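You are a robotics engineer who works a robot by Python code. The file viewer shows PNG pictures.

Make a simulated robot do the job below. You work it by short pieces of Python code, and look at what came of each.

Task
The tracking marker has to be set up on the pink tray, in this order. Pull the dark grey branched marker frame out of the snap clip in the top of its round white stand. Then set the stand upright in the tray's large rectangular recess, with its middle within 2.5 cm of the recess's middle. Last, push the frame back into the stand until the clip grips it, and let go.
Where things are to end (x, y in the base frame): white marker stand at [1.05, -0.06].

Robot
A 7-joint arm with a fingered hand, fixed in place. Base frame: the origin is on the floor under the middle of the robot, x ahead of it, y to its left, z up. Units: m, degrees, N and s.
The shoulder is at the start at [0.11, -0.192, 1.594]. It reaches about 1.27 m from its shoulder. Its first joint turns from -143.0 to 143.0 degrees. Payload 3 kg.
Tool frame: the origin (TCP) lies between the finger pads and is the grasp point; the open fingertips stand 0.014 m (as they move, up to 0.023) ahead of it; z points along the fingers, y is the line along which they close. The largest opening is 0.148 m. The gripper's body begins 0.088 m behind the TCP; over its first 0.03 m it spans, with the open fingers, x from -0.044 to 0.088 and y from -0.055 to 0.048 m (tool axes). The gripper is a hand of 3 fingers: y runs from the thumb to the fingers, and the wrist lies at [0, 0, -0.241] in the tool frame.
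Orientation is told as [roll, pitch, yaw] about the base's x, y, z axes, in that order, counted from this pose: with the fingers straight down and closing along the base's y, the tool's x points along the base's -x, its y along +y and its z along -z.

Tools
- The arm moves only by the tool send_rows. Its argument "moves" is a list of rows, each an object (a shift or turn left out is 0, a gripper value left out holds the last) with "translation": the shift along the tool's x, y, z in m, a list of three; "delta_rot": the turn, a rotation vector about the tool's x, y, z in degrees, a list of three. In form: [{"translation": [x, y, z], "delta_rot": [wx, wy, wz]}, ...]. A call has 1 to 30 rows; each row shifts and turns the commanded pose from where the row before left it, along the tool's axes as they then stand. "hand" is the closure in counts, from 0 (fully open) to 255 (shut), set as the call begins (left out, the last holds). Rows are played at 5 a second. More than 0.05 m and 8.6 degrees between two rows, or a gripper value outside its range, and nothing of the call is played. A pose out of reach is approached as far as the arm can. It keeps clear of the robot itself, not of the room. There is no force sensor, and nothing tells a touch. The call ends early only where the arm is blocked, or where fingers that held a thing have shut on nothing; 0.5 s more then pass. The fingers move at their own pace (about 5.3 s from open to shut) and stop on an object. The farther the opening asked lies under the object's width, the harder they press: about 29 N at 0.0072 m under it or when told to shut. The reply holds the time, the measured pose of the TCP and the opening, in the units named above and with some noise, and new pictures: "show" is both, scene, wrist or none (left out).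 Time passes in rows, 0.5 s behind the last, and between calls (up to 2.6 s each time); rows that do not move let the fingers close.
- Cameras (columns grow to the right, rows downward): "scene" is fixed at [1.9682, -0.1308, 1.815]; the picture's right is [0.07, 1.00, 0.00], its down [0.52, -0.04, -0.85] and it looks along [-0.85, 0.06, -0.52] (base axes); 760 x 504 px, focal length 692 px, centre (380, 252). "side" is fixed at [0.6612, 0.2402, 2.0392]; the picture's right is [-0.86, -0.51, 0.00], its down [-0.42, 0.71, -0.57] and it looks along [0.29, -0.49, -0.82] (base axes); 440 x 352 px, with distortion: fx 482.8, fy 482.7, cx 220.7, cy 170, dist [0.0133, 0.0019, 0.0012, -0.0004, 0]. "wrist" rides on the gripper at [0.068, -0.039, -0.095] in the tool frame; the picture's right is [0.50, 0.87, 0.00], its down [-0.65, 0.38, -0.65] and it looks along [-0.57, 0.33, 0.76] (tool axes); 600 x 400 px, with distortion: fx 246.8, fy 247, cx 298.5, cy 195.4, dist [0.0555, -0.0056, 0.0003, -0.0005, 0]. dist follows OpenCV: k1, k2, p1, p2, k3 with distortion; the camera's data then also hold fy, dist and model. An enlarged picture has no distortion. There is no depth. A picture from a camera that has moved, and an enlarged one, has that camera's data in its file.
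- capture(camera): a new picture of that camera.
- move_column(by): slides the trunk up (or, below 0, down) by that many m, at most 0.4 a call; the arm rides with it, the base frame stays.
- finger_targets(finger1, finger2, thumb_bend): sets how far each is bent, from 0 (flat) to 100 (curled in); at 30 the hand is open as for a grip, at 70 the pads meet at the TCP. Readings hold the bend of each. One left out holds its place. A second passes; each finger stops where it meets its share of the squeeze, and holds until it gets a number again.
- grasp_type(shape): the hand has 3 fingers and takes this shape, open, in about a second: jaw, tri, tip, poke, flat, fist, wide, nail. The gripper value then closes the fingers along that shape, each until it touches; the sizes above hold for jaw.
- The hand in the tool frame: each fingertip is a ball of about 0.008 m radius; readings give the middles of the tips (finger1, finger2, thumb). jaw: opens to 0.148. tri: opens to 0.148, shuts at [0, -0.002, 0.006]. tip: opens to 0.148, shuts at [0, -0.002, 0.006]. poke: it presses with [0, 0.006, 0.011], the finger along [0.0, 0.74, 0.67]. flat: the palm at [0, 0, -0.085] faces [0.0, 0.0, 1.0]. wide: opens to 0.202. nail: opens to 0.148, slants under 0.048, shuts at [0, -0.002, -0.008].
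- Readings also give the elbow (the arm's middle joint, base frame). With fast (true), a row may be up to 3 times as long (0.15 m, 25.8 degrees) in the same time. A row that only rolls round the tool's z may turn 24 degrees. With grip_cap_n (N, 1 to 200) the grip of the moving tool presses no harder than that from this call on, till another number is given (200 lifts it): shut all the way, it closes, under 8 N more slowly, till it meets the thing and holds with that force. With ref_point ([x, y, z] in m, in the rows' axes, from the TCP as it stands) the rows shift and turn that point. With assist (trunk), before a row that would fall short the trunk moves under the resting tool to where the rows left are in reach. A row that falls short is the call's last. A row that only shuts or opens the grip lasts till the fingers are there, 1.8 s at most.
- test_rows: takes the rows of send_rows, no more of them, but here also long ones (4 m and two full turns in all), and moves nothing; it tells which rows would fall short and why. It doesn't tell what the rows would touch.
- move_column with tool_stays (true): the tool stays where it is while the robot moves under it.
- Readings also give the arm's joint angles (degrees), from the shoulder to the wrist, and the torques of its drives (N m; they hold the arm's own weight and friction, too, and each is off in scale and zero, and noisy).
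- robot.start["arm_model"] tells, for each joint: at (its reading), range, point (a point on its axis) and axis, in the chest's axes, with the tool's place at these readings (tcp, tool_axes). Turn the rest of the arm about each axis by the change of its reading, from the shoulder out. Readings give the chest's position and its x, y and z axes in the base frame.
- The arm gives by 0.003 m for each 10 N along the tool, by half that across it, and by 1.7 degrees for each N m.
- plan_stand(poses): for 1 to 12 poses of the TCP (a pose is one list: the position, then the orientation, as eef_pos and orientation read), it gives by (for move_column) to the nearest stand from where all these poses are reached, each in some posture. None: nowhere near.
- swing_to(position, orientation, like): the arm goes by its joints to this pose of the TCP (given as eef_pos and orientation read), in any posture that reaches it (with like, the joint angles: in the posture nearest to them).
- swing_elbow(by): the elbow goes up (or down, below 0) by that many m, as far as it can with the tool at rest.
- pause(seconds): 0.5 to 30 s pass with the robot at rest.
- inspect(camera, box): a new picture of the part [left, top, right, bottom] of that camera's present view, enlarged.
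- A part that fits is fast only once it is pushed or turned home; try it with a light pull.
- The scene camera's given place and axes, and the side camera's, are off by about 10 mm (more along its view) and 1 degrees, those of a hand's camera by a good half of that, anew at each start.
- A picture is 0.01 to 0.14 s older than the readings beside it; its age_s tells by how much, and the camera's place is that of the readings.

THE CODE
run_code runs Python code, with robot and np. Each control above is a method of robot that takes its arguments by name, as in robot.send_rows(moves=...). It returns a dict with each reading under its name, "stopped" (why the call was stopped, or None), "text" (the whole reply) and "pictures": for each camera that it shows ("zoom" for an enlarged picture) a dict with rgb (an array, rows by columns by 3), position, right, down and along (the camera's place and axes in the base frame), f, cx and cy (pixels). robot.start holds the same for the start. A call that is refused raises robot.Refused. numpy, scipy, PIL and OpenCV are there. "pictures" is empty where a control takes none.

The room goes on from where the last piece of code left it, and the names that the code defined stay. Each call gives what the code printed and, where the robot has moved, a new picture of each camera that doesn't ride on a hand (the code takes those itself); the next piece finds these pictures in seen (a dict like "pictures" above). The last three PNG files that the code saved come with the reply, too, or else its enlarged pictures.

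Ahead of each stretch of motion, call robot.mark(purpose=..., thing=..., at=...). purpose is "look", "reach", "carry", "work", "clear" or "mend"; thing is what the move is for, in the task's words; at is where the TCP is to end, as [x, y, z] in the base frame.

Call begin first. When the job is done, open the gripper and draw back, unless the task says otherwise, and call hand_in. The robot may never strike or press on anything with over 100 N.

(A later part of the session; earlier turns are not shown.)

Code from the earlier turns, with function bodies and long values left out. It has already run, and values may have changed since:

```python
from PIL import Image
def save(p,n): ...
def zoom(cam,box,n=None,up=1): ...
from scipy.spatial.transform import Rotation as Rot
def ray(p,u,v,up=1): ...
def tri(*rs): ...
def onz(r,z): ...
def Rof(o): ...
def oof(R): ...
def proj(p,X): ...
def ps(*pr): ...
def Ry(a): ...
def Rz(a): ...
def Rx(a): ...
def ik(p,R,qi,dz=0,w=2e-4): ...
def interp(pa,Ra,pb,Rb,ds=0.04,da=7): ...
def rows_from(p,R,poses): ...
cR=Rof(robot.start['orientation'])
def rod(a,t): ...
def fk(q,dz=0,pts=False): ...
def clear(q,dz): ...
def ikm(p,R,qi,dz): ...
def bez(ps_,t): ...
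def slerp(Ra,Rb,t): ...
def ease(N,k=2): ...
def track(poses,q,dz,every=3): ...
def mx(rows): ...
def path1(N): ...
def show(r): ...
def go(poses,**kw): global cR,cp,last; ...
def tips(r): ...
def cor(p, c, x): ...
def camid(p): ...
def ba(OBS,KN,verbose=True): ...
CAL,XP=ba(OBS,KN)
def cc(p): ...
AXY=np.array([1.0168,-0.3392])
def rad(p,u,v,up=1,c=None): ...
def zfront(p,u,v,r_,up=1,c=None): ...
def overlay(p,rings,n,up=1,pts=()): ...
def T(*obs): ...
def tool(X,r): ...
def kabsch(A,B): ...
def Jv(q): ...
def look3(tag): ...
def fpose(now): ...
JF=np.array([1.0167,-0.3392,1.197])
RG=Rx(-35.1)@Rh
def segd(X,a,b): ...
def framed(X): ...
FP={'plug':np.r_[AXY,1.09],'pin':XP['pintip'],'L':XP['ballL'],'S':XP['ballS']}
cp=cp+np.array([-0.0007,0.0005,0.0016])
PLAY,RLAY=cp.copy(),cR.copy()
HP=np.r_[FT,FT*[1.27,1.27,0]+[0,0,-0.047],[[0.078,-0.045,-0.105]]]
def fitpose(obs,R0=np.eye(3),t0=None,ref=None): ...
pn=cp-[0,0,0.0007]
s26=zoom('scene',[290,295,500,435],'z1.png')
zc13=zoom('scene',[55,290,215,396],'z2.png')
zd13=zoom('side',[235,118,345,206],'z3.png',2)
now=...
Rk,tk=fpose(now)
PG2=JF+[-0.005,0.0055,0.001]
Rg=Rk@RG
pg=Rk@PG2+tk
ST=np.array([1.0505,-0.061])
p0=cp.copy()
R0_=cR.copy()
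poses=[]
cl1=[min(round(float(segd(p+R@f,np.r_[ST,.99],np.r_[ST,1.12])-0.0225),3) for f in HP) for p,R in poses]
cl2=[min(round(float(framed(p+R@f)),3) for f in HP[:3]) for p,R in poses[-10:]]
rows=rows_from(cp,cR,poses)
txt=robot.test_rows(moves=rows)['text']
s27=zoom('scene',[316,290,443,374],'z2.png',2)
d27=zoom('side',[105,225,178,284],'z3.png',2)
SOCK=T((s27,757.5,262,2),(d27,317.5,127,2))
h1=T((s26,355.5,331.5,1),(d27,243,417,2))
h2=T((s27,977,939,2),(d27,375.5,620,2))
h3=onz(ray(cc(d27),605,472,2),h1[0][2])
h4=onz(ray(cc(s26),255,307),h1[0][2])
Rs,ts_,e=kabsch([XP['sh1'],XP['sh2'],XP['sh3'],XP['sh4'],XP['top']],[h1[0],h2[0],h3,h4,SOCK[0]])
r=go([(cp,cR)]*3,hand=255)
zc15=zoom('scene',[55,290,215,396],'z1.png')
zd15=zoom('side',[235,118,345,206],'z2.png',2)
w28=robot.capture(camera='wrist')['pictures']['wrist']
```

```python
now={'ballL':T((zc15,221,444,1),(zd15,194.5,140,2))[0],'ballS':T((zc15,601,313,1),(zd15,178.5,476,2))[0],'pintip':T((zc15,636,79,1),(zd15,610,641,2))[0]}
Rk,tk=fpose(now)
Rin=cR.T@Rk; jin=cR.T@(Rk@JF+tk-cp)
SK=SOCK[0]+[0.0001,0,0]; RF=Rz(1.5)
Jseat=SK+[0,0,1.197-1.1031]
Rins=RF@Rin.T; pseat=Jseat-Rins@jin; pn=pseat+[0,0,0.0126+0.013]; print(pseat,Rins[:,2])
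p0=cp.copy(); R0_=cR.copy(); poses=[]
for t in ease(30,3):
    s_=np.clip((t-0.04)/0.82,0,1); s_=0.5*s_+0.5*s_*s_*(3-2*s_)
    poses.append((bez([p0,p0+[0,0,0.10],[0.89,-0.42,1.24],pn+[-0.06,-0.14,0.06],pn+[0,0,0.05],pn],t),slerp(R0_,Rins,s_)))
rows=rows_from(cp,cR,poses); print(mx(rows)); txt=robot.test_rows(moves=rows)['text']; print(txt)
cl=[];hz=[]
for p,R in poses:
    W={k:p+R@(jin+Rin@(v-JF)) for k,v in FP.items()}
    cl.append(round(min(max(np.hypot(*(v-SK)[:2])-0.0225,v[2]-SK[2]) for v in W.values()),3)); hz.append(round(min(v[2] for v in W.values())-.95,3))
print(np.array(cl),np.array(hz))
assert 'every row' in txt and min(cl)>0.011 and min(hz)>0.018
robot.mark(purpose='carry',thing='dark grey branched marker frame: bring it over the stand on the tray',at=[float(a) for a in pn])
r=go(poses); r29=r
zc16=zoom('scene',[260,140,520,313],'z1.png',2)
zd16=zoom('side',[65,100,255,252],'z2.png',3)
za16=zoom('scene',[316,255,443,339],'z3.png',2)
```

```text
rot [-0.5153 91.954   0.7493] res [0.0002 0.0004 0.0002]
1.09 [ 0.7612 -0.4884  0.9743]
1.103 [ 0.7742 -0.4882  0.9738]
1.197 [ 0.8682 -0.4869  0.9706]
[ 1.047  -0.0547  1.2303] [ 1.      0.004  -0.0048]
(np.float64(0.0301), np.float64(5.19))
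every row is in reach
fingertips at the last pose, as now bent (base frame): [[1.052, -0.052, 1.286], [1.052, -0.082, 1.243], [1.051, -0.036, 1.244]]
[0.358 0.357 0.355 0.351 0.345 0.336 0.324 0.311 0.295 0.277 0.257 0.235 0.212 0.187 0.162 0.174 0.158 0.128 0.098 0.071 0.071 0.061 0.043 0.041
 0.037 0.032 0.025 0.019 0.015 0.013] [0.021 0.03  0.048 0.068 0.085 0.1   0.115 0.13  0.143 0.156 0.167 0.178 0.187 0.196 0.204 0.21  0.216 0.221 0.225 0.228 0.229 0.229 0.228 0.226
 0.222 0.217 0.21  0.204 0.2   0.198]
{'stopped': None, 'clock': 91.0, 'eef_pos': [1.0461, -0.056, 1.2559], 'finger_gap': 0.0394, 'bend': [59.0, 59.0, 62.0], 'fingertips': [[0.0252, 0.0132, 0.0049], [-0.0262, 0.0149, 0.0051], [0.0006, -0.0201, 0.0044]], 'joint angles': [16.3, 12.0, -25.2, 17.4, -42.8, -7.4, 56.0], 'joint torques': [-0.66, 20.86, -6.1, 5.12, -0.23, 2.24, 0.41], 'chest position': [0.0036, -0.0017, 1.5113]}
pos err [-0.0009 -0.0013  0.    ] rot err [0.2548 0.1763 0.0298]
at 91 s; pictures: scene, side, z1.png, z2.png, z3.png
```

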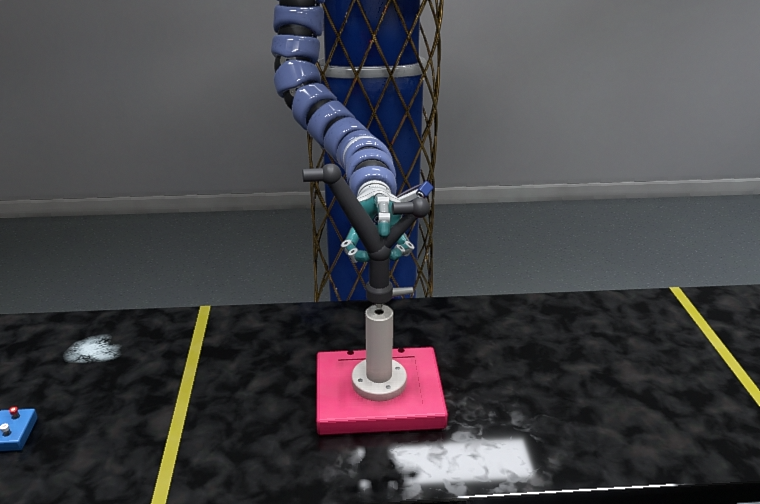

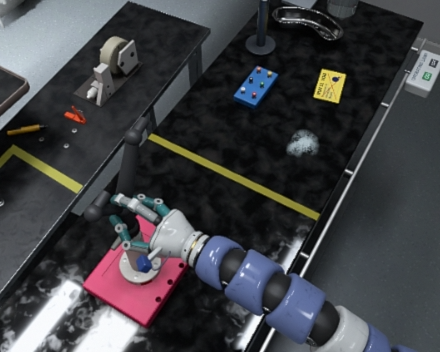

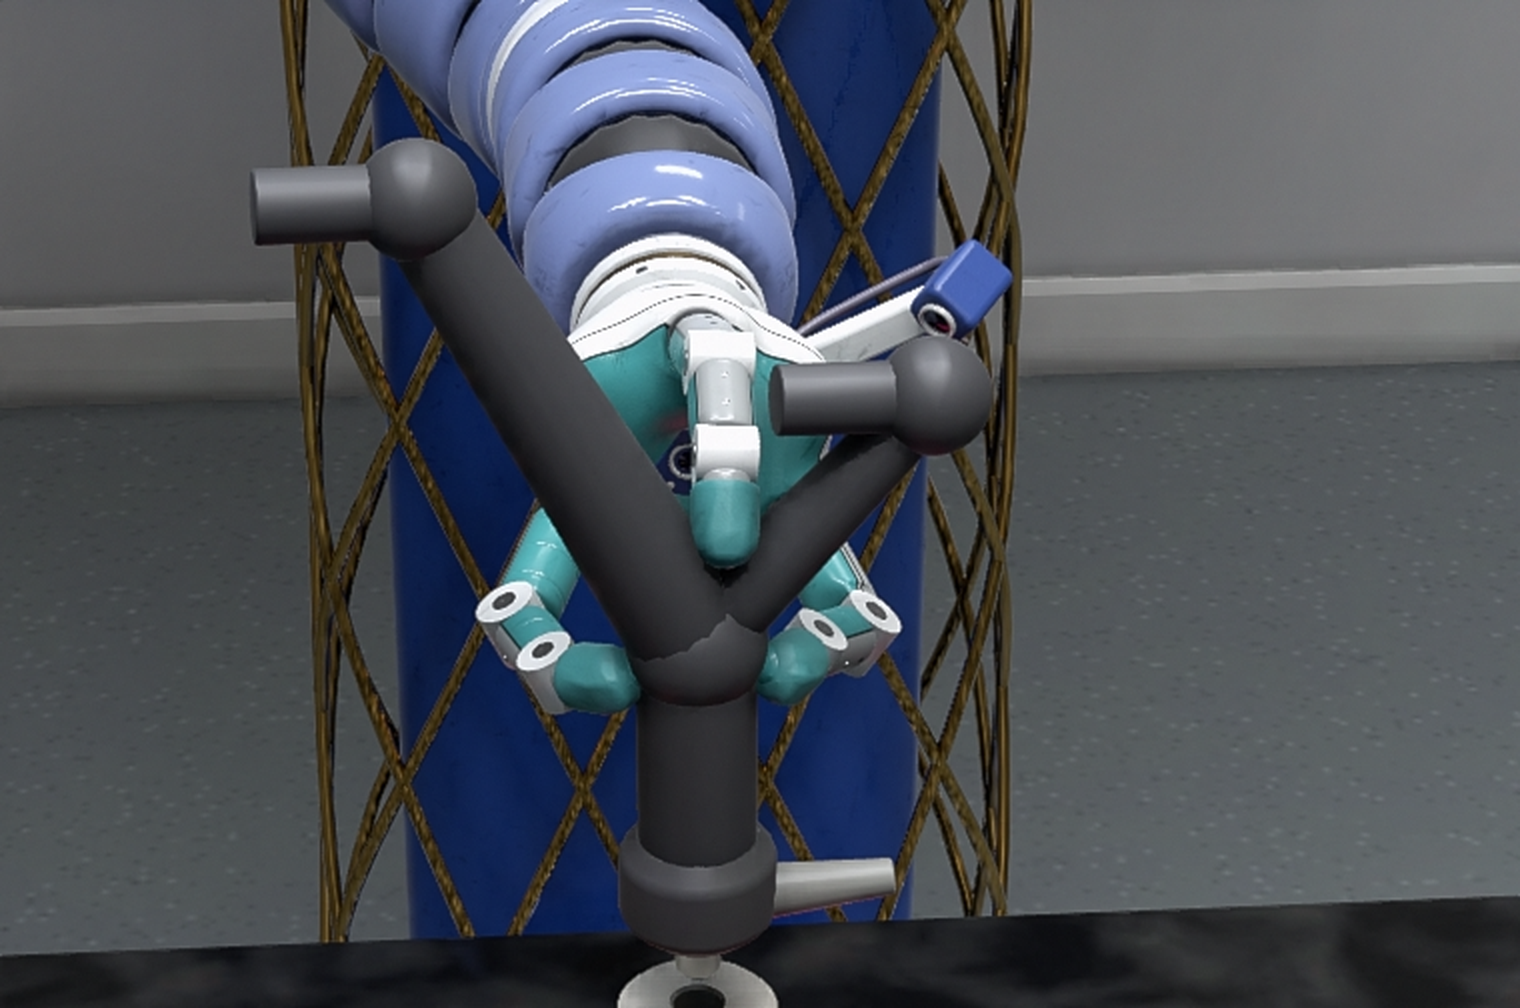

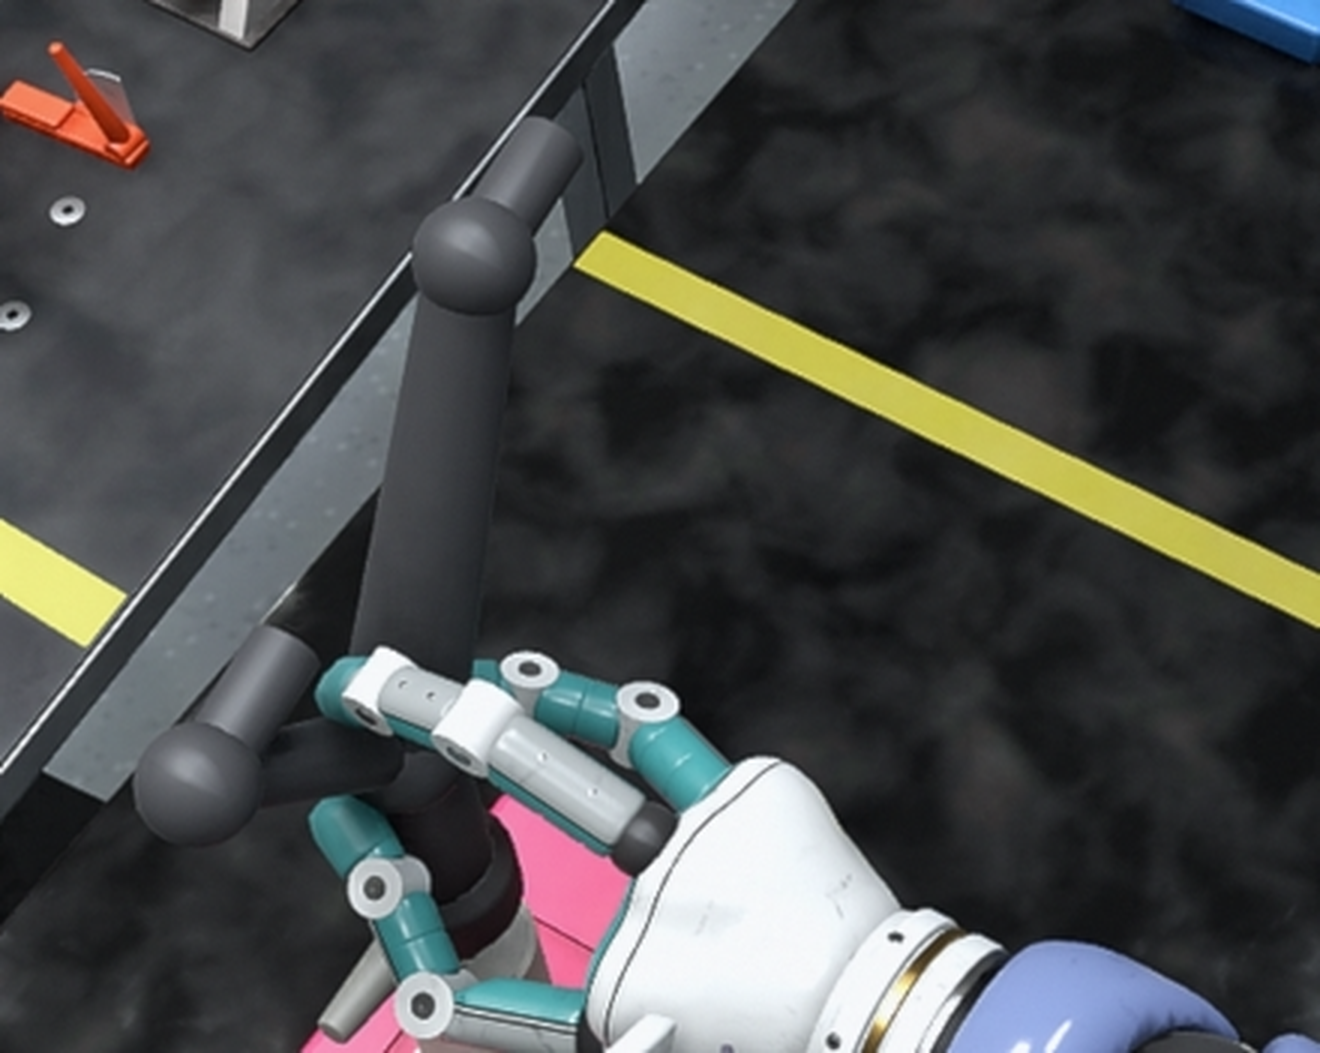

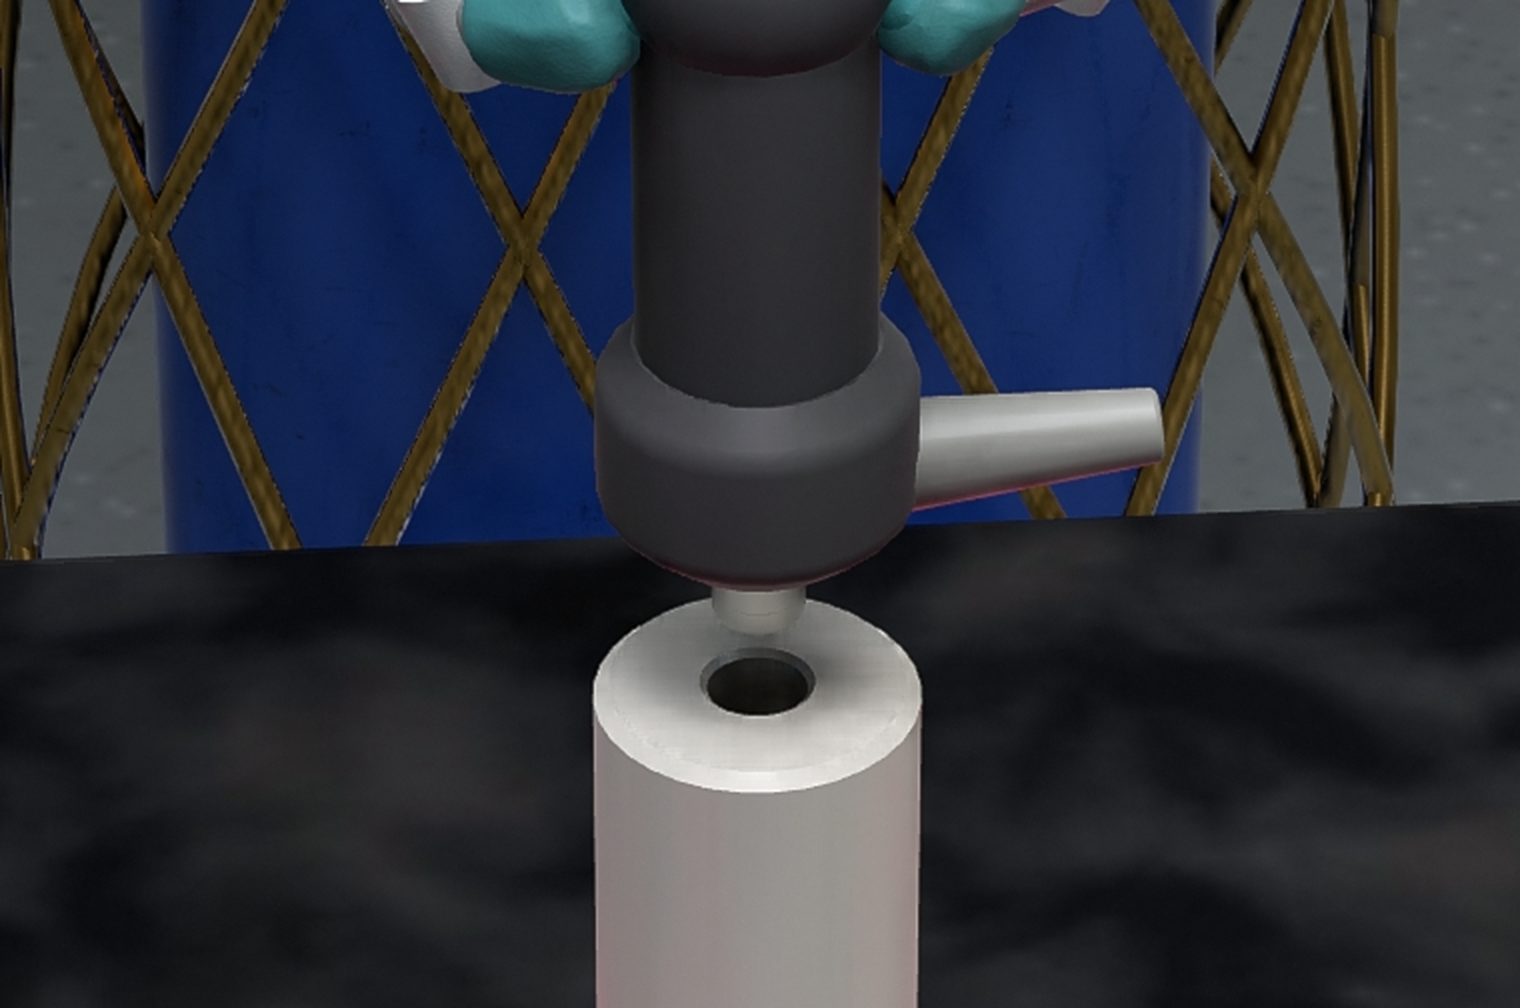

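```python
zb16=zoom('side',[95,205,168,264],'z1.png',2)
now={'ballL':T((zc16,415,199.5,2),(zd16,474,255,3))[0],'ballS':T((zc16,933,395.5,2),(zd16,198,784,3))[0],'pintip':T((za16,1159,424,2),(zd16,334,1026,3))[0]}
Rk,tk=fpose(now); print(SK,Rk@np.r_[AXY,1.0905]+tk-SK)
overlay(zb16,[(Rk@np.r_[AXY,1.128]+tk,0.022),(Rk@np.r_[AXY,1.110]+tk,0.022),(SK-[0,0,0.002],0.0225)],'z2.png',2,pts=[Rk@XP['pintip']+tk])
wz16=zoom('wrist',[40,140,280,300],'z3.png',2)
```

```text
rot [0.4214 0.0941 1.2954] res [0.0003 0.0005 0.0007]
1.09 [ 1.0497 -0.0606  1.1453]
1.103 [ 1.0497 -0.0607  1.1583]
1.197 [ 1.0499 -0.0614  1.2523]
[ 1.051  -0.0604  1.1351] [-0.0013 -0.0002  0.0107]
at 91 s; pictures: z1.png, z2.png, z3.png
```

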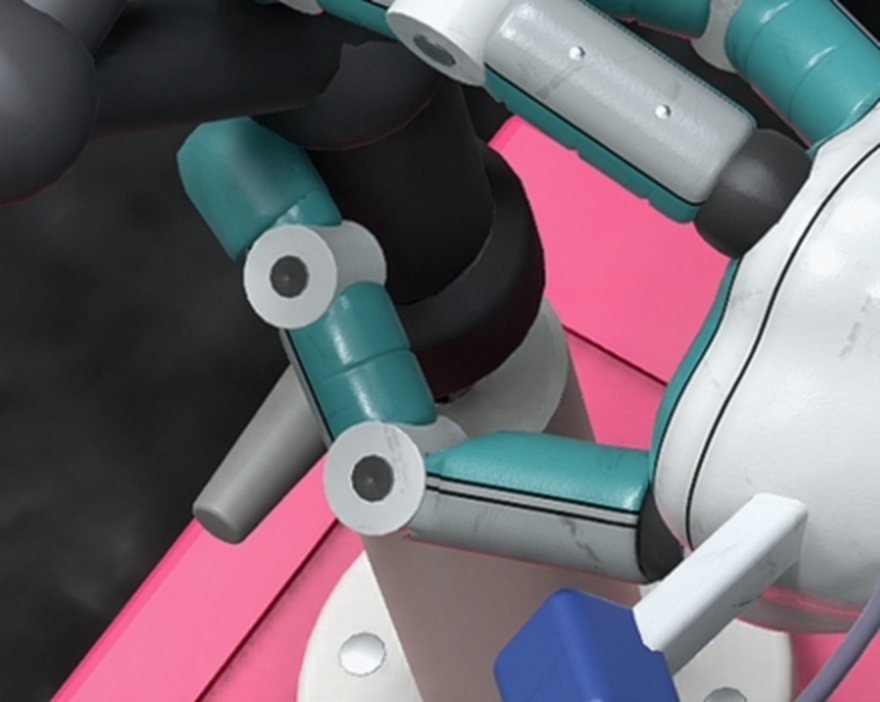

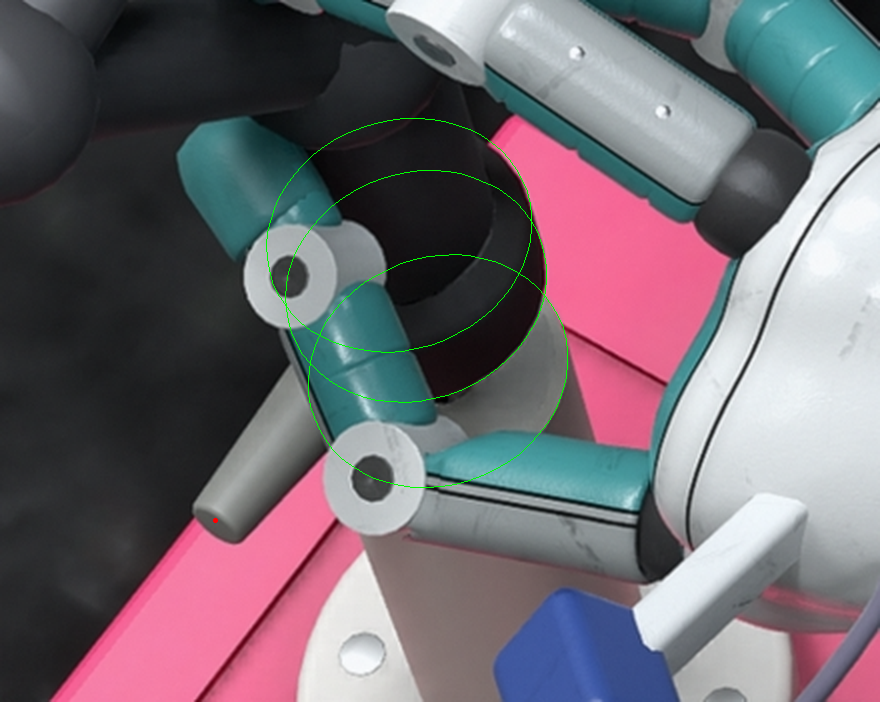

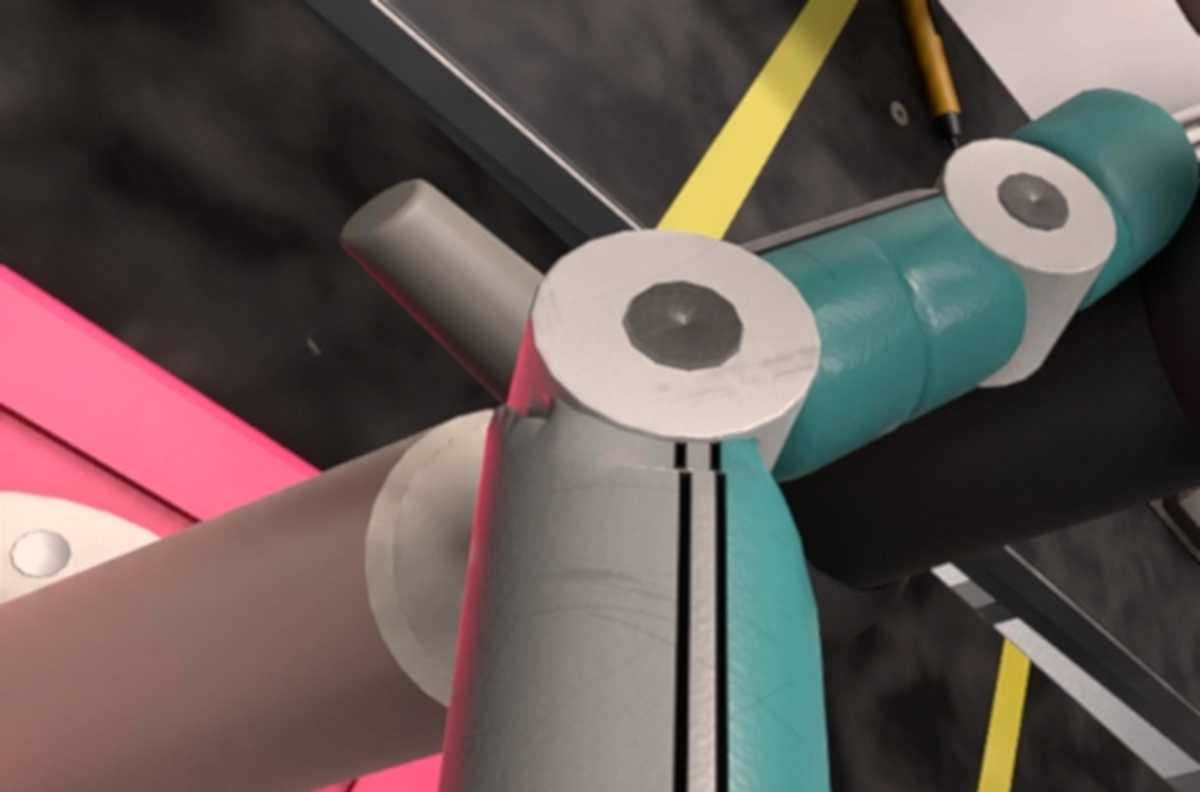

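```python
tipw=Rk@np.r_[AXY,1.0905]+tk; Rc=Rz(0.25)@Rx(-0.42)
p0=tipw+Rc@(cp-tipw)+[0.0011,0,0]; Rn=Rc@cR
PSEAT=p0-[0,0,0.0107+0.0126]
robot.mark(purpose='work',thing='dark grey branched marker frame: push it into the stand until the clip grips',at=[float(a) for a in PSEAT])
r=go([(p0-[0,0,h],Rn) for h in (0.002,0.005,0.008,0.0105,0.013,0.0155,0.018)]); r30=r
za17=zoom('scene',[316,255,443,339],'z1.png')
zb17=zoom('side',[95,205,168,264],'z2.png',2)
s30=zoom('scene',[290,295,500,435],'z3.png')
```

```text
{'stopped': None, 'clock': 92.9, 'eef_pos': [1.0465, -0.053, 1.2379], 'finger_gap': 0.0394, 'bend': [59.0, 59.0, 62.0], 'fingertips': [[0.0252, 0.0132, 0.0049], [-0.0262, 0.0149, 0.0051], [0.0006, -0.0201, 0.0044]], 'joint angles': [15.4, 11.9, -23.9, 17.0, -43.8, -6.6, 58.7], 'joint torques': [-1.41, 21.18, -5.16, 7.0, -0.19, 2.11, 0.45], 'chest position': [0.0035, -0.0017, 1.5113]}
pos err [-0.0015  0.0009  0.0001] rot err [ 0.0746 -0.2215 -0.0943]
at 93 s; pictures: scene, side, z1.png, z2.png, z3.png
```

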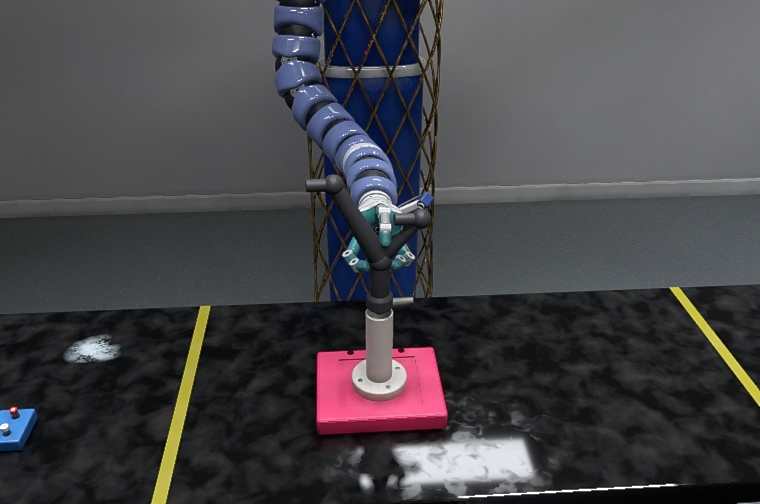

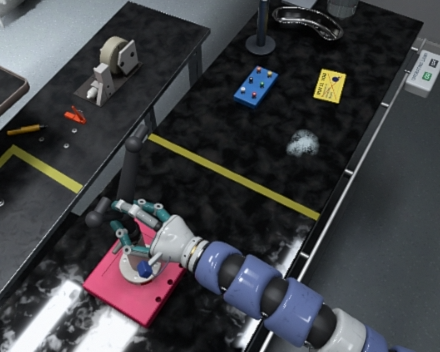

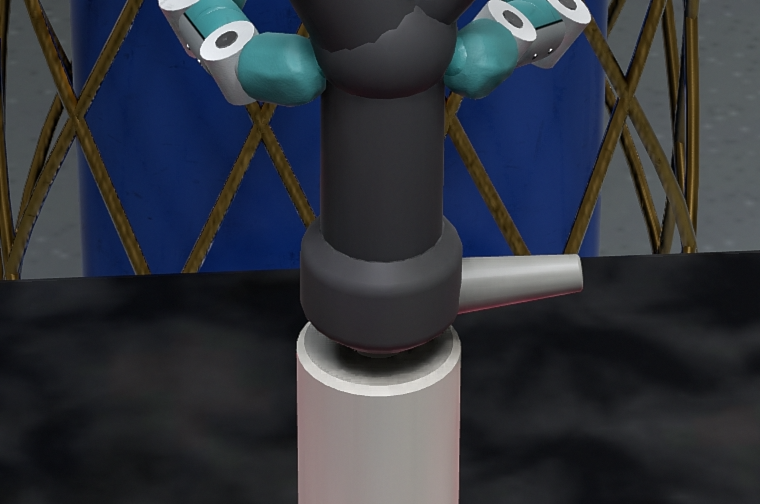

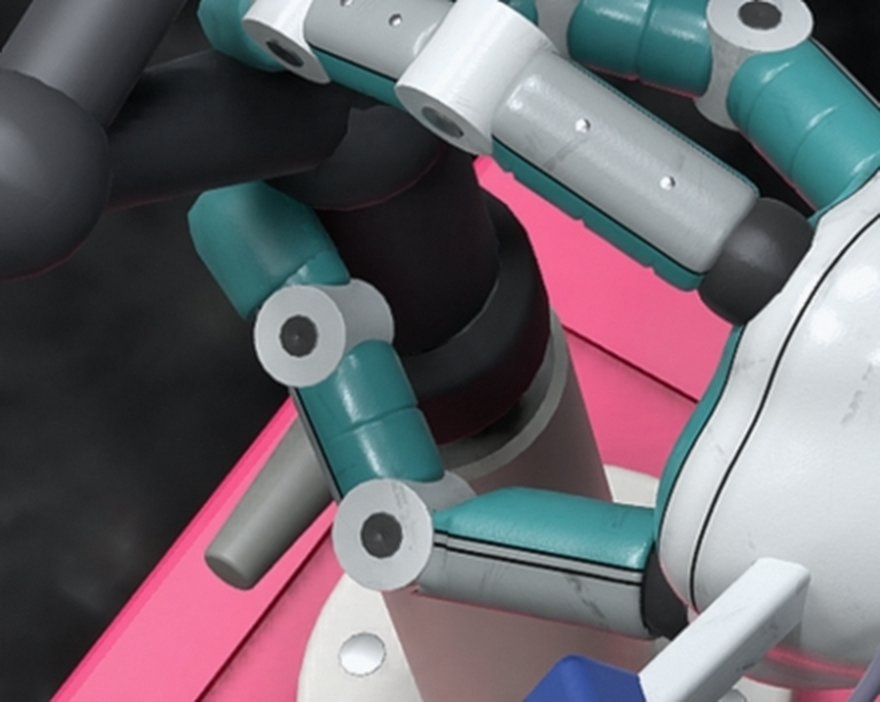

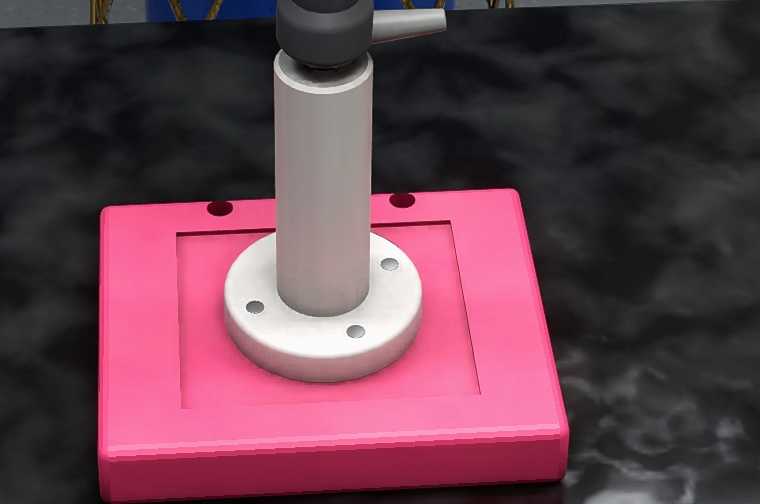

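```python
print(T((za17,581,272,1),(zb17,228,569,2))[0]-SK, XP['pintip']-XP['top'])
p0=cp+[0,-0.0005,0]
r=go([(p0-[0,0,h],cR) for h in (0.002,0.004,0.006,0.0075,0.009,0.009)]); r31=r
def fz(r,r0):
    j=Jv(np.array(r['joint angles']))[:,2]; d=np.array(r['joint torques'])-np.array(r0['joint torques']); return float(j@d/(j@j))
print('force',fz(r,r30))
za18=zoom('scene',[316,255,443,339],'z1.png')
zb18=zoom('side',[95,205,168,264],'z2.png',2)
s31=zoom('scene',[290,295,500,435],'z3.png')
```

```text
[-0.0013  0.055   0.0195] [-0.0002  0.0544  0.0144]
{'stopped': None, 'clock': 94.8, 'eef_pos': [1.0467, -0.0543, 1.2331], 'finger_gap': 0.0392, 'bend': [59.0, 59.0, 62.0], 'fingertips': [[0.0257, 0.0148, 0.0058], [-0.0251, 0.015, 0.0051], [0.0006, -0.0201, 0.0044]], 'joint angles': [15.2, 11.9, -23.3, 16.8, -44.1, -6.2, 60.1], 'joint torques': [-2.28, 1.0, -2.46, -12.66, 0.08, -7.38, 0.37], 'chest position': [0.0008, -0.0019, 1.5093]}
pos err [-0.0013  0.0001  0.0043] rot err [ 0.1772 -0.5653 -0.2854]
force -8.59244814111062
at 95 s; pictures: scene, side, z1.png, z2.png, z3.png
```

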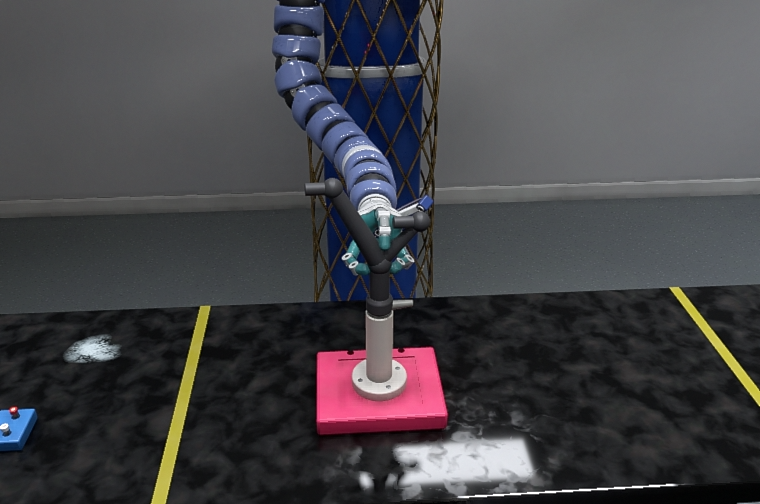

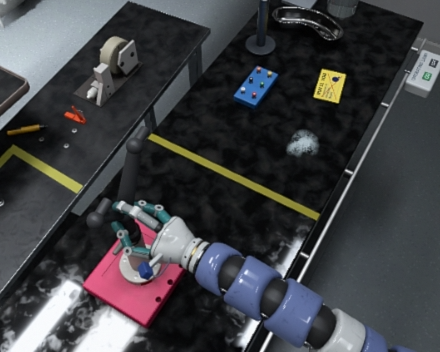

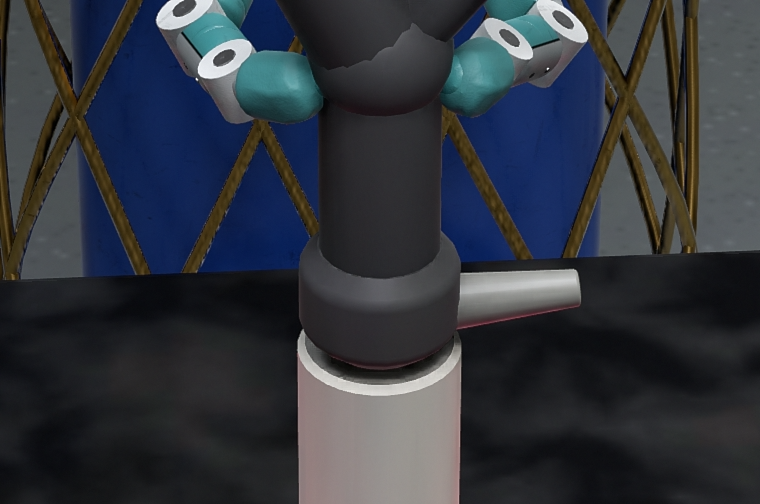

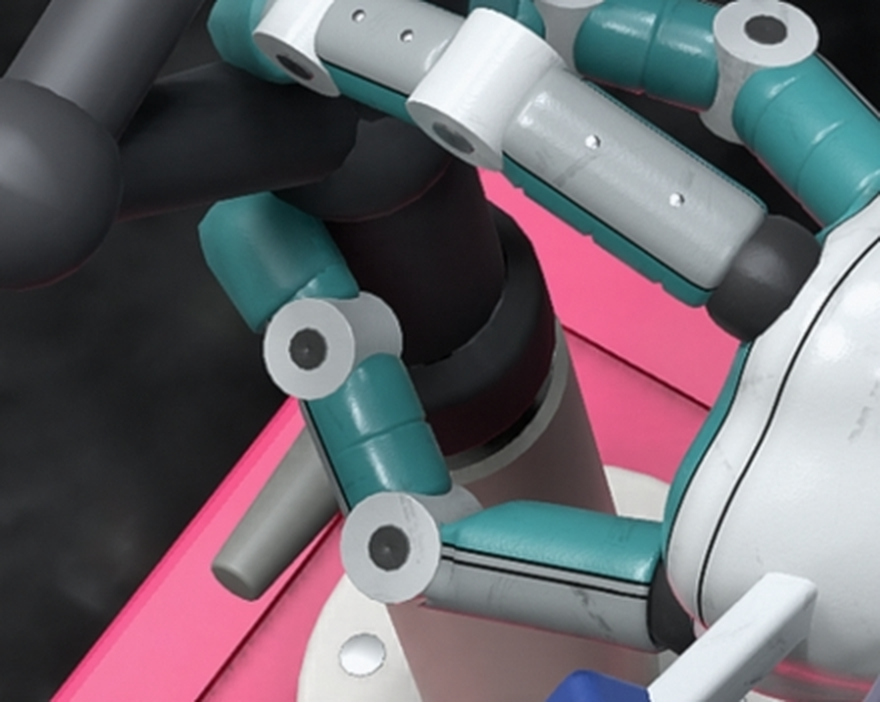

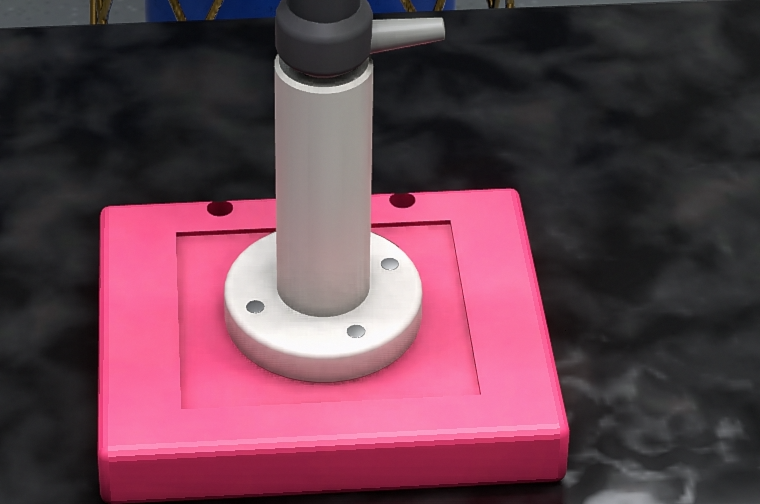

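```python
print(T((za18,579.5,287,1),(zb18,235,580,2))[0]-SK, XP['pintip']-XP['top'])
robot.mark(purpose='work',thing='dark grey branched marker frame: check the clip with a light pull',at=[float(a) for a in cp+[0,0,0.0078]])
p0=cp.copy()
r=go([(p0+[0,0,h],cR) for h in (0.002,0.004,0.006,0.0078)]); r32=r
print('force',fz(r,r30))
za19=zoom('scene',[316,255,443,339],'z1.png')
zb19=zoom('side',[95,205,168,264],'z2.png',2)
s32=zoom('scene',[290,295,500,435],'z3.png')
```

```text
[-0.0013  0.0546  0.0145] [-0.0002  0.0544  0.0144]
{'stopped': None, 'clock': 96.2, 'eef_pos': [1.0481, -0.0536, 1.2369], 'finger_gap': 0.0392, 'bend': [59.0, 59.0, 61.0], 'fingertips': [[0.0256, 0.0151, 0.0048], [-0.0253, 0.0134, 0.0045], [0.0002, -0.0224, 0.0048]], 'joint angles': [15.3, 11.9, -23.7, 17.0, -43.7, -6.5, 58.9], 'joint torques': [-1.0, 28.83, -6.63, 15.2, -0.31, 6.05, 0.32], 'chest position': [0.0033, -0.0014, 1.5099]}
pos err [0.0001 0.0008 0.0003] rot err [ 0.0743 -0.2792 -0.376 ]
force 3.4510122786258655
at 96 s; pictures: scene, side, z1.png, z2.png, z3.png
```

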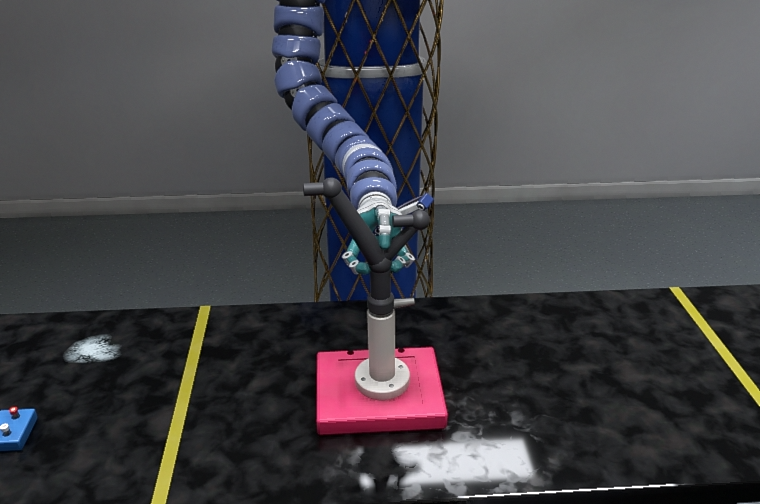

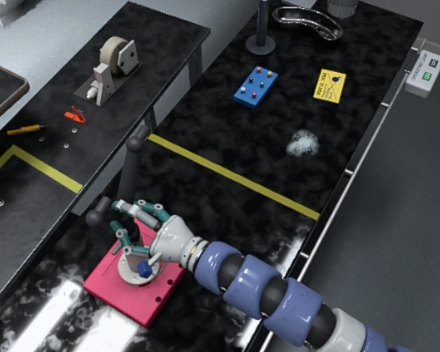

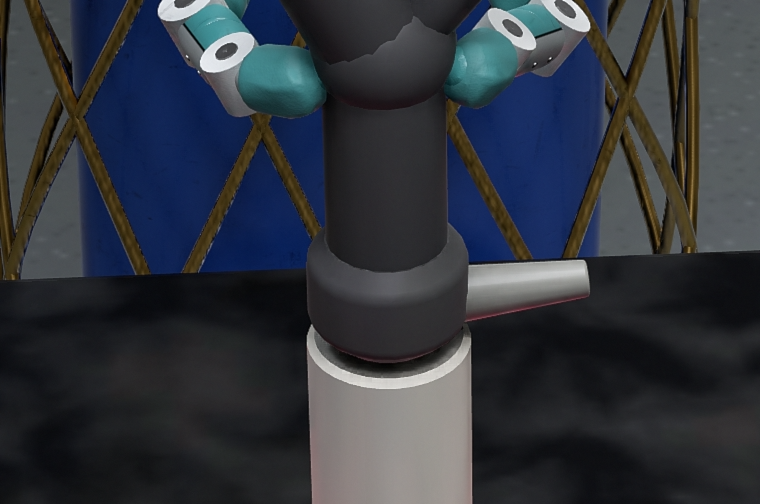

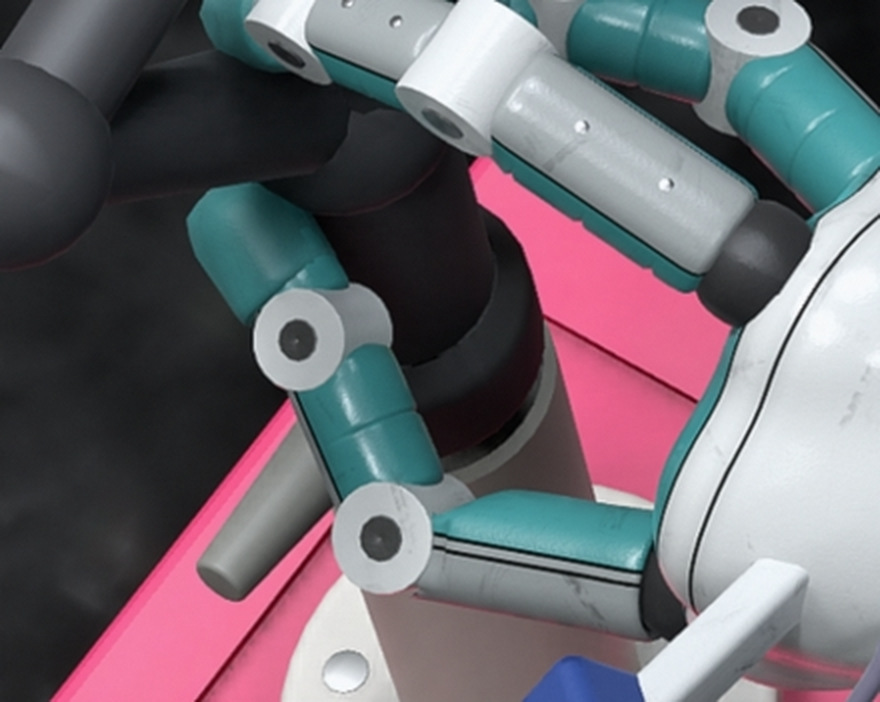

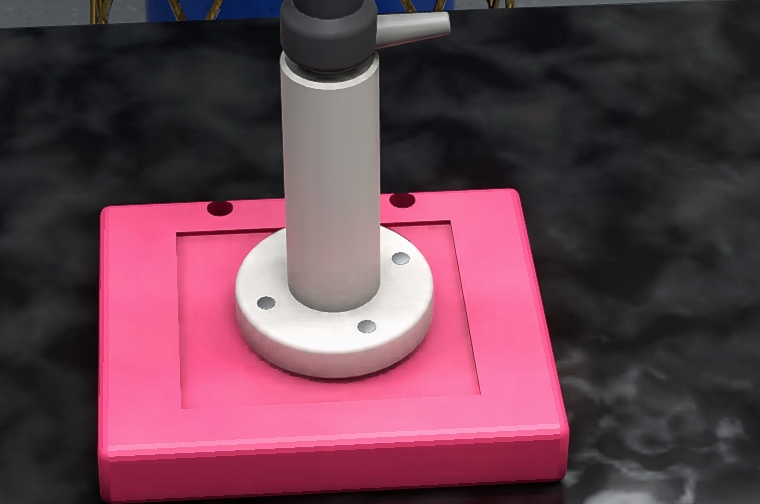

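```python
hh=T((s32,366.5,326.5,1),(zb19,345,671,2))[0]; pp=T((za19,588,278,1),(zb19,220,580,2))[0]
print(hh-h1[0],pp-SK-np.array([-0.0015,0.0544,0.0144]))
robot.mark(purpose='carry',thing="white marker stand: set it back down in the recess",at=[float(a) for a in cp-[0,0,0.0042]])
p0=cp.copy(); R0_=cR.copy()
r=go([(p0-[0,0,h],Rx(-1.0*t)@R0_) for t,h in ((0.5,0.0003),(1,0.0012),(1,0.0028),(1,0.0042))]); r33=r
print('force',fz(r,r30))
za20=zoom('scene',[316,255,443,339],'z1.png')
s33=zoom('scene',[290,295,500,435],'z3.png')
```

```text
[-0.0003  0.0052  0.0026] [0.0008 0.0024 0.0035]
{'stopped': None, 'clock': 98.8, 'eef_pos': [1.049, -0.0524, 1.2331], 'finger_gap': 0.0391, 'bend': [59.0, 59.0, 61.0], 'fingertips': [[0.0256, 0.0151, 0.0048], [-0.0253, 0.0134, 0.0045], [0.0002, -0.0224, 0.0048]], 'joint angles': [15.3, 11.9, -23.5, 16.9, -43.7, -6.5, 58.5], 'joint torques': [0.31, 18.85, -4.0, 4.68, -0.34, 0.63, 0.28], 'chest position': [0.0024, -0.0024, 1.5091]}
pos err [0.001  0.002  0.0007] rot err [0.1739 0.0076 0.0327]
force -1.0762190474168873
at 99 s; pictures: scene, side, z1.png, z3.png
```

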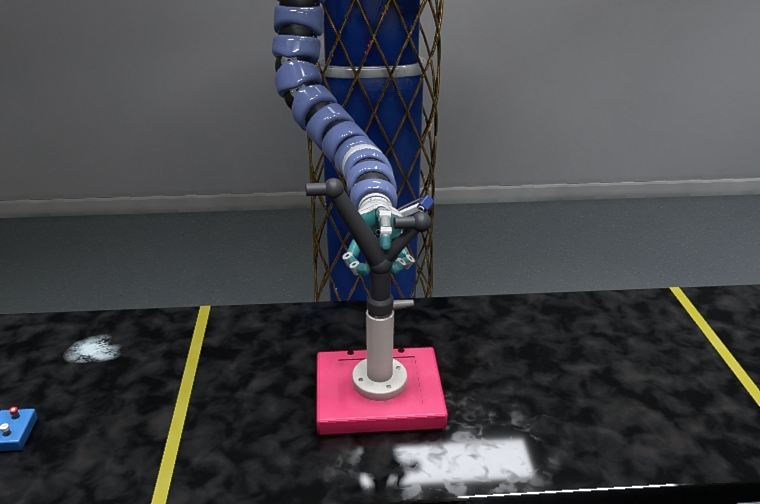

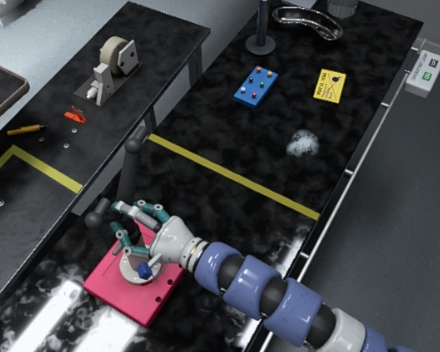

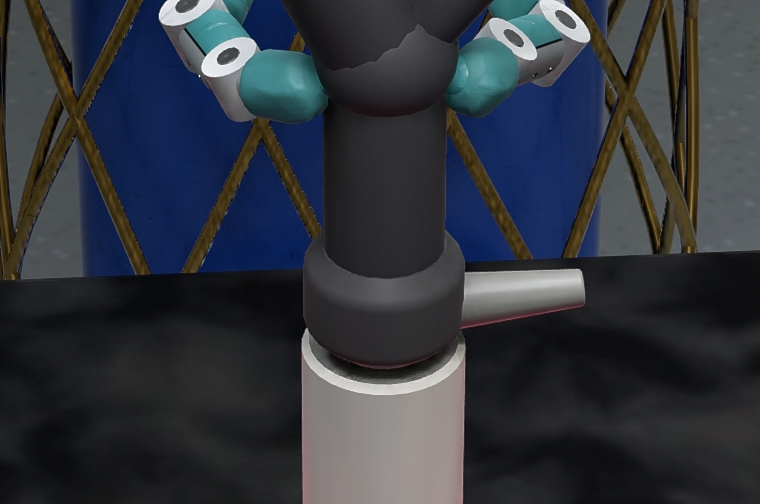

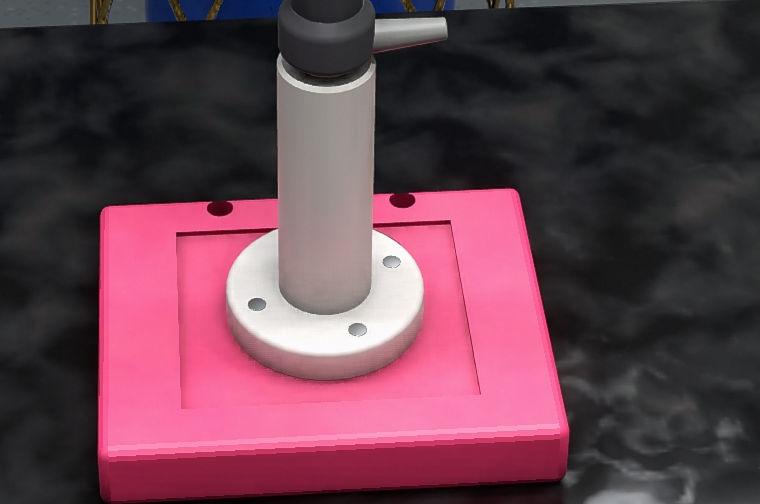

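```python
p0=cp.copy(); end=p0+[-0.16,0,0.02]
robot.mark(purpose='clear',thing='dark grey branched marker frame',at=[float(a) for a in end])
back=[(p0+[-d_,0,0],cR) for d_ in (0.005,0.015,0.03,0.05)]
rest=[(p0+[-d_,0,h],cR) for d_,h in ((0.07,0.002),(0.095,0.006),(0.12,0.012),(0.14,0.016),(0.153,0.019),(0.16,0.02))]
txt=robot.test_rows(moves=rows_from(cp,cR,back+rest))['text']; print(txt); assert 'every row' in txt
r=go([(cp,cR)],hand=118); assert r['finger_gap']>0.07
r=go(back); r=go(rest,hand=0)
sf=zoom('scene',[190,165,600,437],'z1.png',2)
df=zoom('side',[40,115,300,323],'z2.png',2)
zaf=zoom('scene',[316,255,443,339],'z3.png')
sf2=zoom('scene',[290,295,500,435]); df2=zoom('side',[95,215,185,287])
```

```text
every row is in reach
fingertips at the last pose, as now bent (base frame): [[0.893, -0.052, 1.282], [0.893, -0.081, 1.24], [0.892, -0.037, 1.239]]
{'stopped': None, 'clock': 100.0, 'eef_pos': [1.0476, -0.0536, 1.2317], 'finger_gap': 0.0799, 'bend': [48.0, 48.0, 49.0], 'fingertips': [[0.0423, 0.024, 0.0064], [-0.0425, 0.0242, 0.006], [0.0004, -0.0482, 0.0064]], 'joint angles': [15.3, 12.0, -23.4, 16.9, -43.8, -6.4, 58.5], 'joint torques': [-0.59, 19.16, -4.41, 4.89, -0.26, 0.9, 0.44], 'chest position': [0.0025, -0.0024, 1.5091]}
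pos err [-0.0004  0.0008 -0.0007] rot err [-0.0261 -0.0517 -0.248 ]
{'stopped': None, 'clock': 101.4, 'eef_pos': [0.999, -0.0545, 1.2326], 'finger_gap': 0.0799, 'bend': [48.0, 48.0, 48.0], 'fingertips': [[0.0423, 0.024, 0.0064], [-0.0425, 0.0242, 0.006], [0.0004, -0.0482, 0.0064]], 'joint angles': [14.8, 8.8, -27.6, 20.1, -33.1, -7.3, 36.3], 'joint torques': [-0.7, 18.28, -4.14, 5.24, 0.27, 0.57, 0.42], 'chest position': [0.0025, -0.0027, 1.5083]}
pos err [ 0.001  -0.0001  0.0002] rot err [ 0.0739  0.0663 -0.0865]
{'stopped': None, 'clock': 103.4, 'eef_pos': [0.8881, -0.0541, 1.2516], 'finger_gap': 0.1471, 'bend': [30.0, 30.0, 30.0], 'fingertips': [[0.0713, 0.041, 0.0054], [-0.0714, 0.0408, 0.0059], [0.0001, -0.0819, 0.0057]], 'joint angles': [-2.8, 5.3, -26.2, 28.7, -24.9, -11.8, 22.7], 'joint torques': [-1.63, 16.08, -2.22, 2.82, 0.52, 0.61, 0.39], 'chest position': [0.002, -0.0024, 1.508]}
pos err [ 0.0001  0.0003 -0.0008] rot err [ 0.1739 -0.0515 -0.1481]
at 103 s; pictures: scene, side, z1.png, z2.png, z3.png
```

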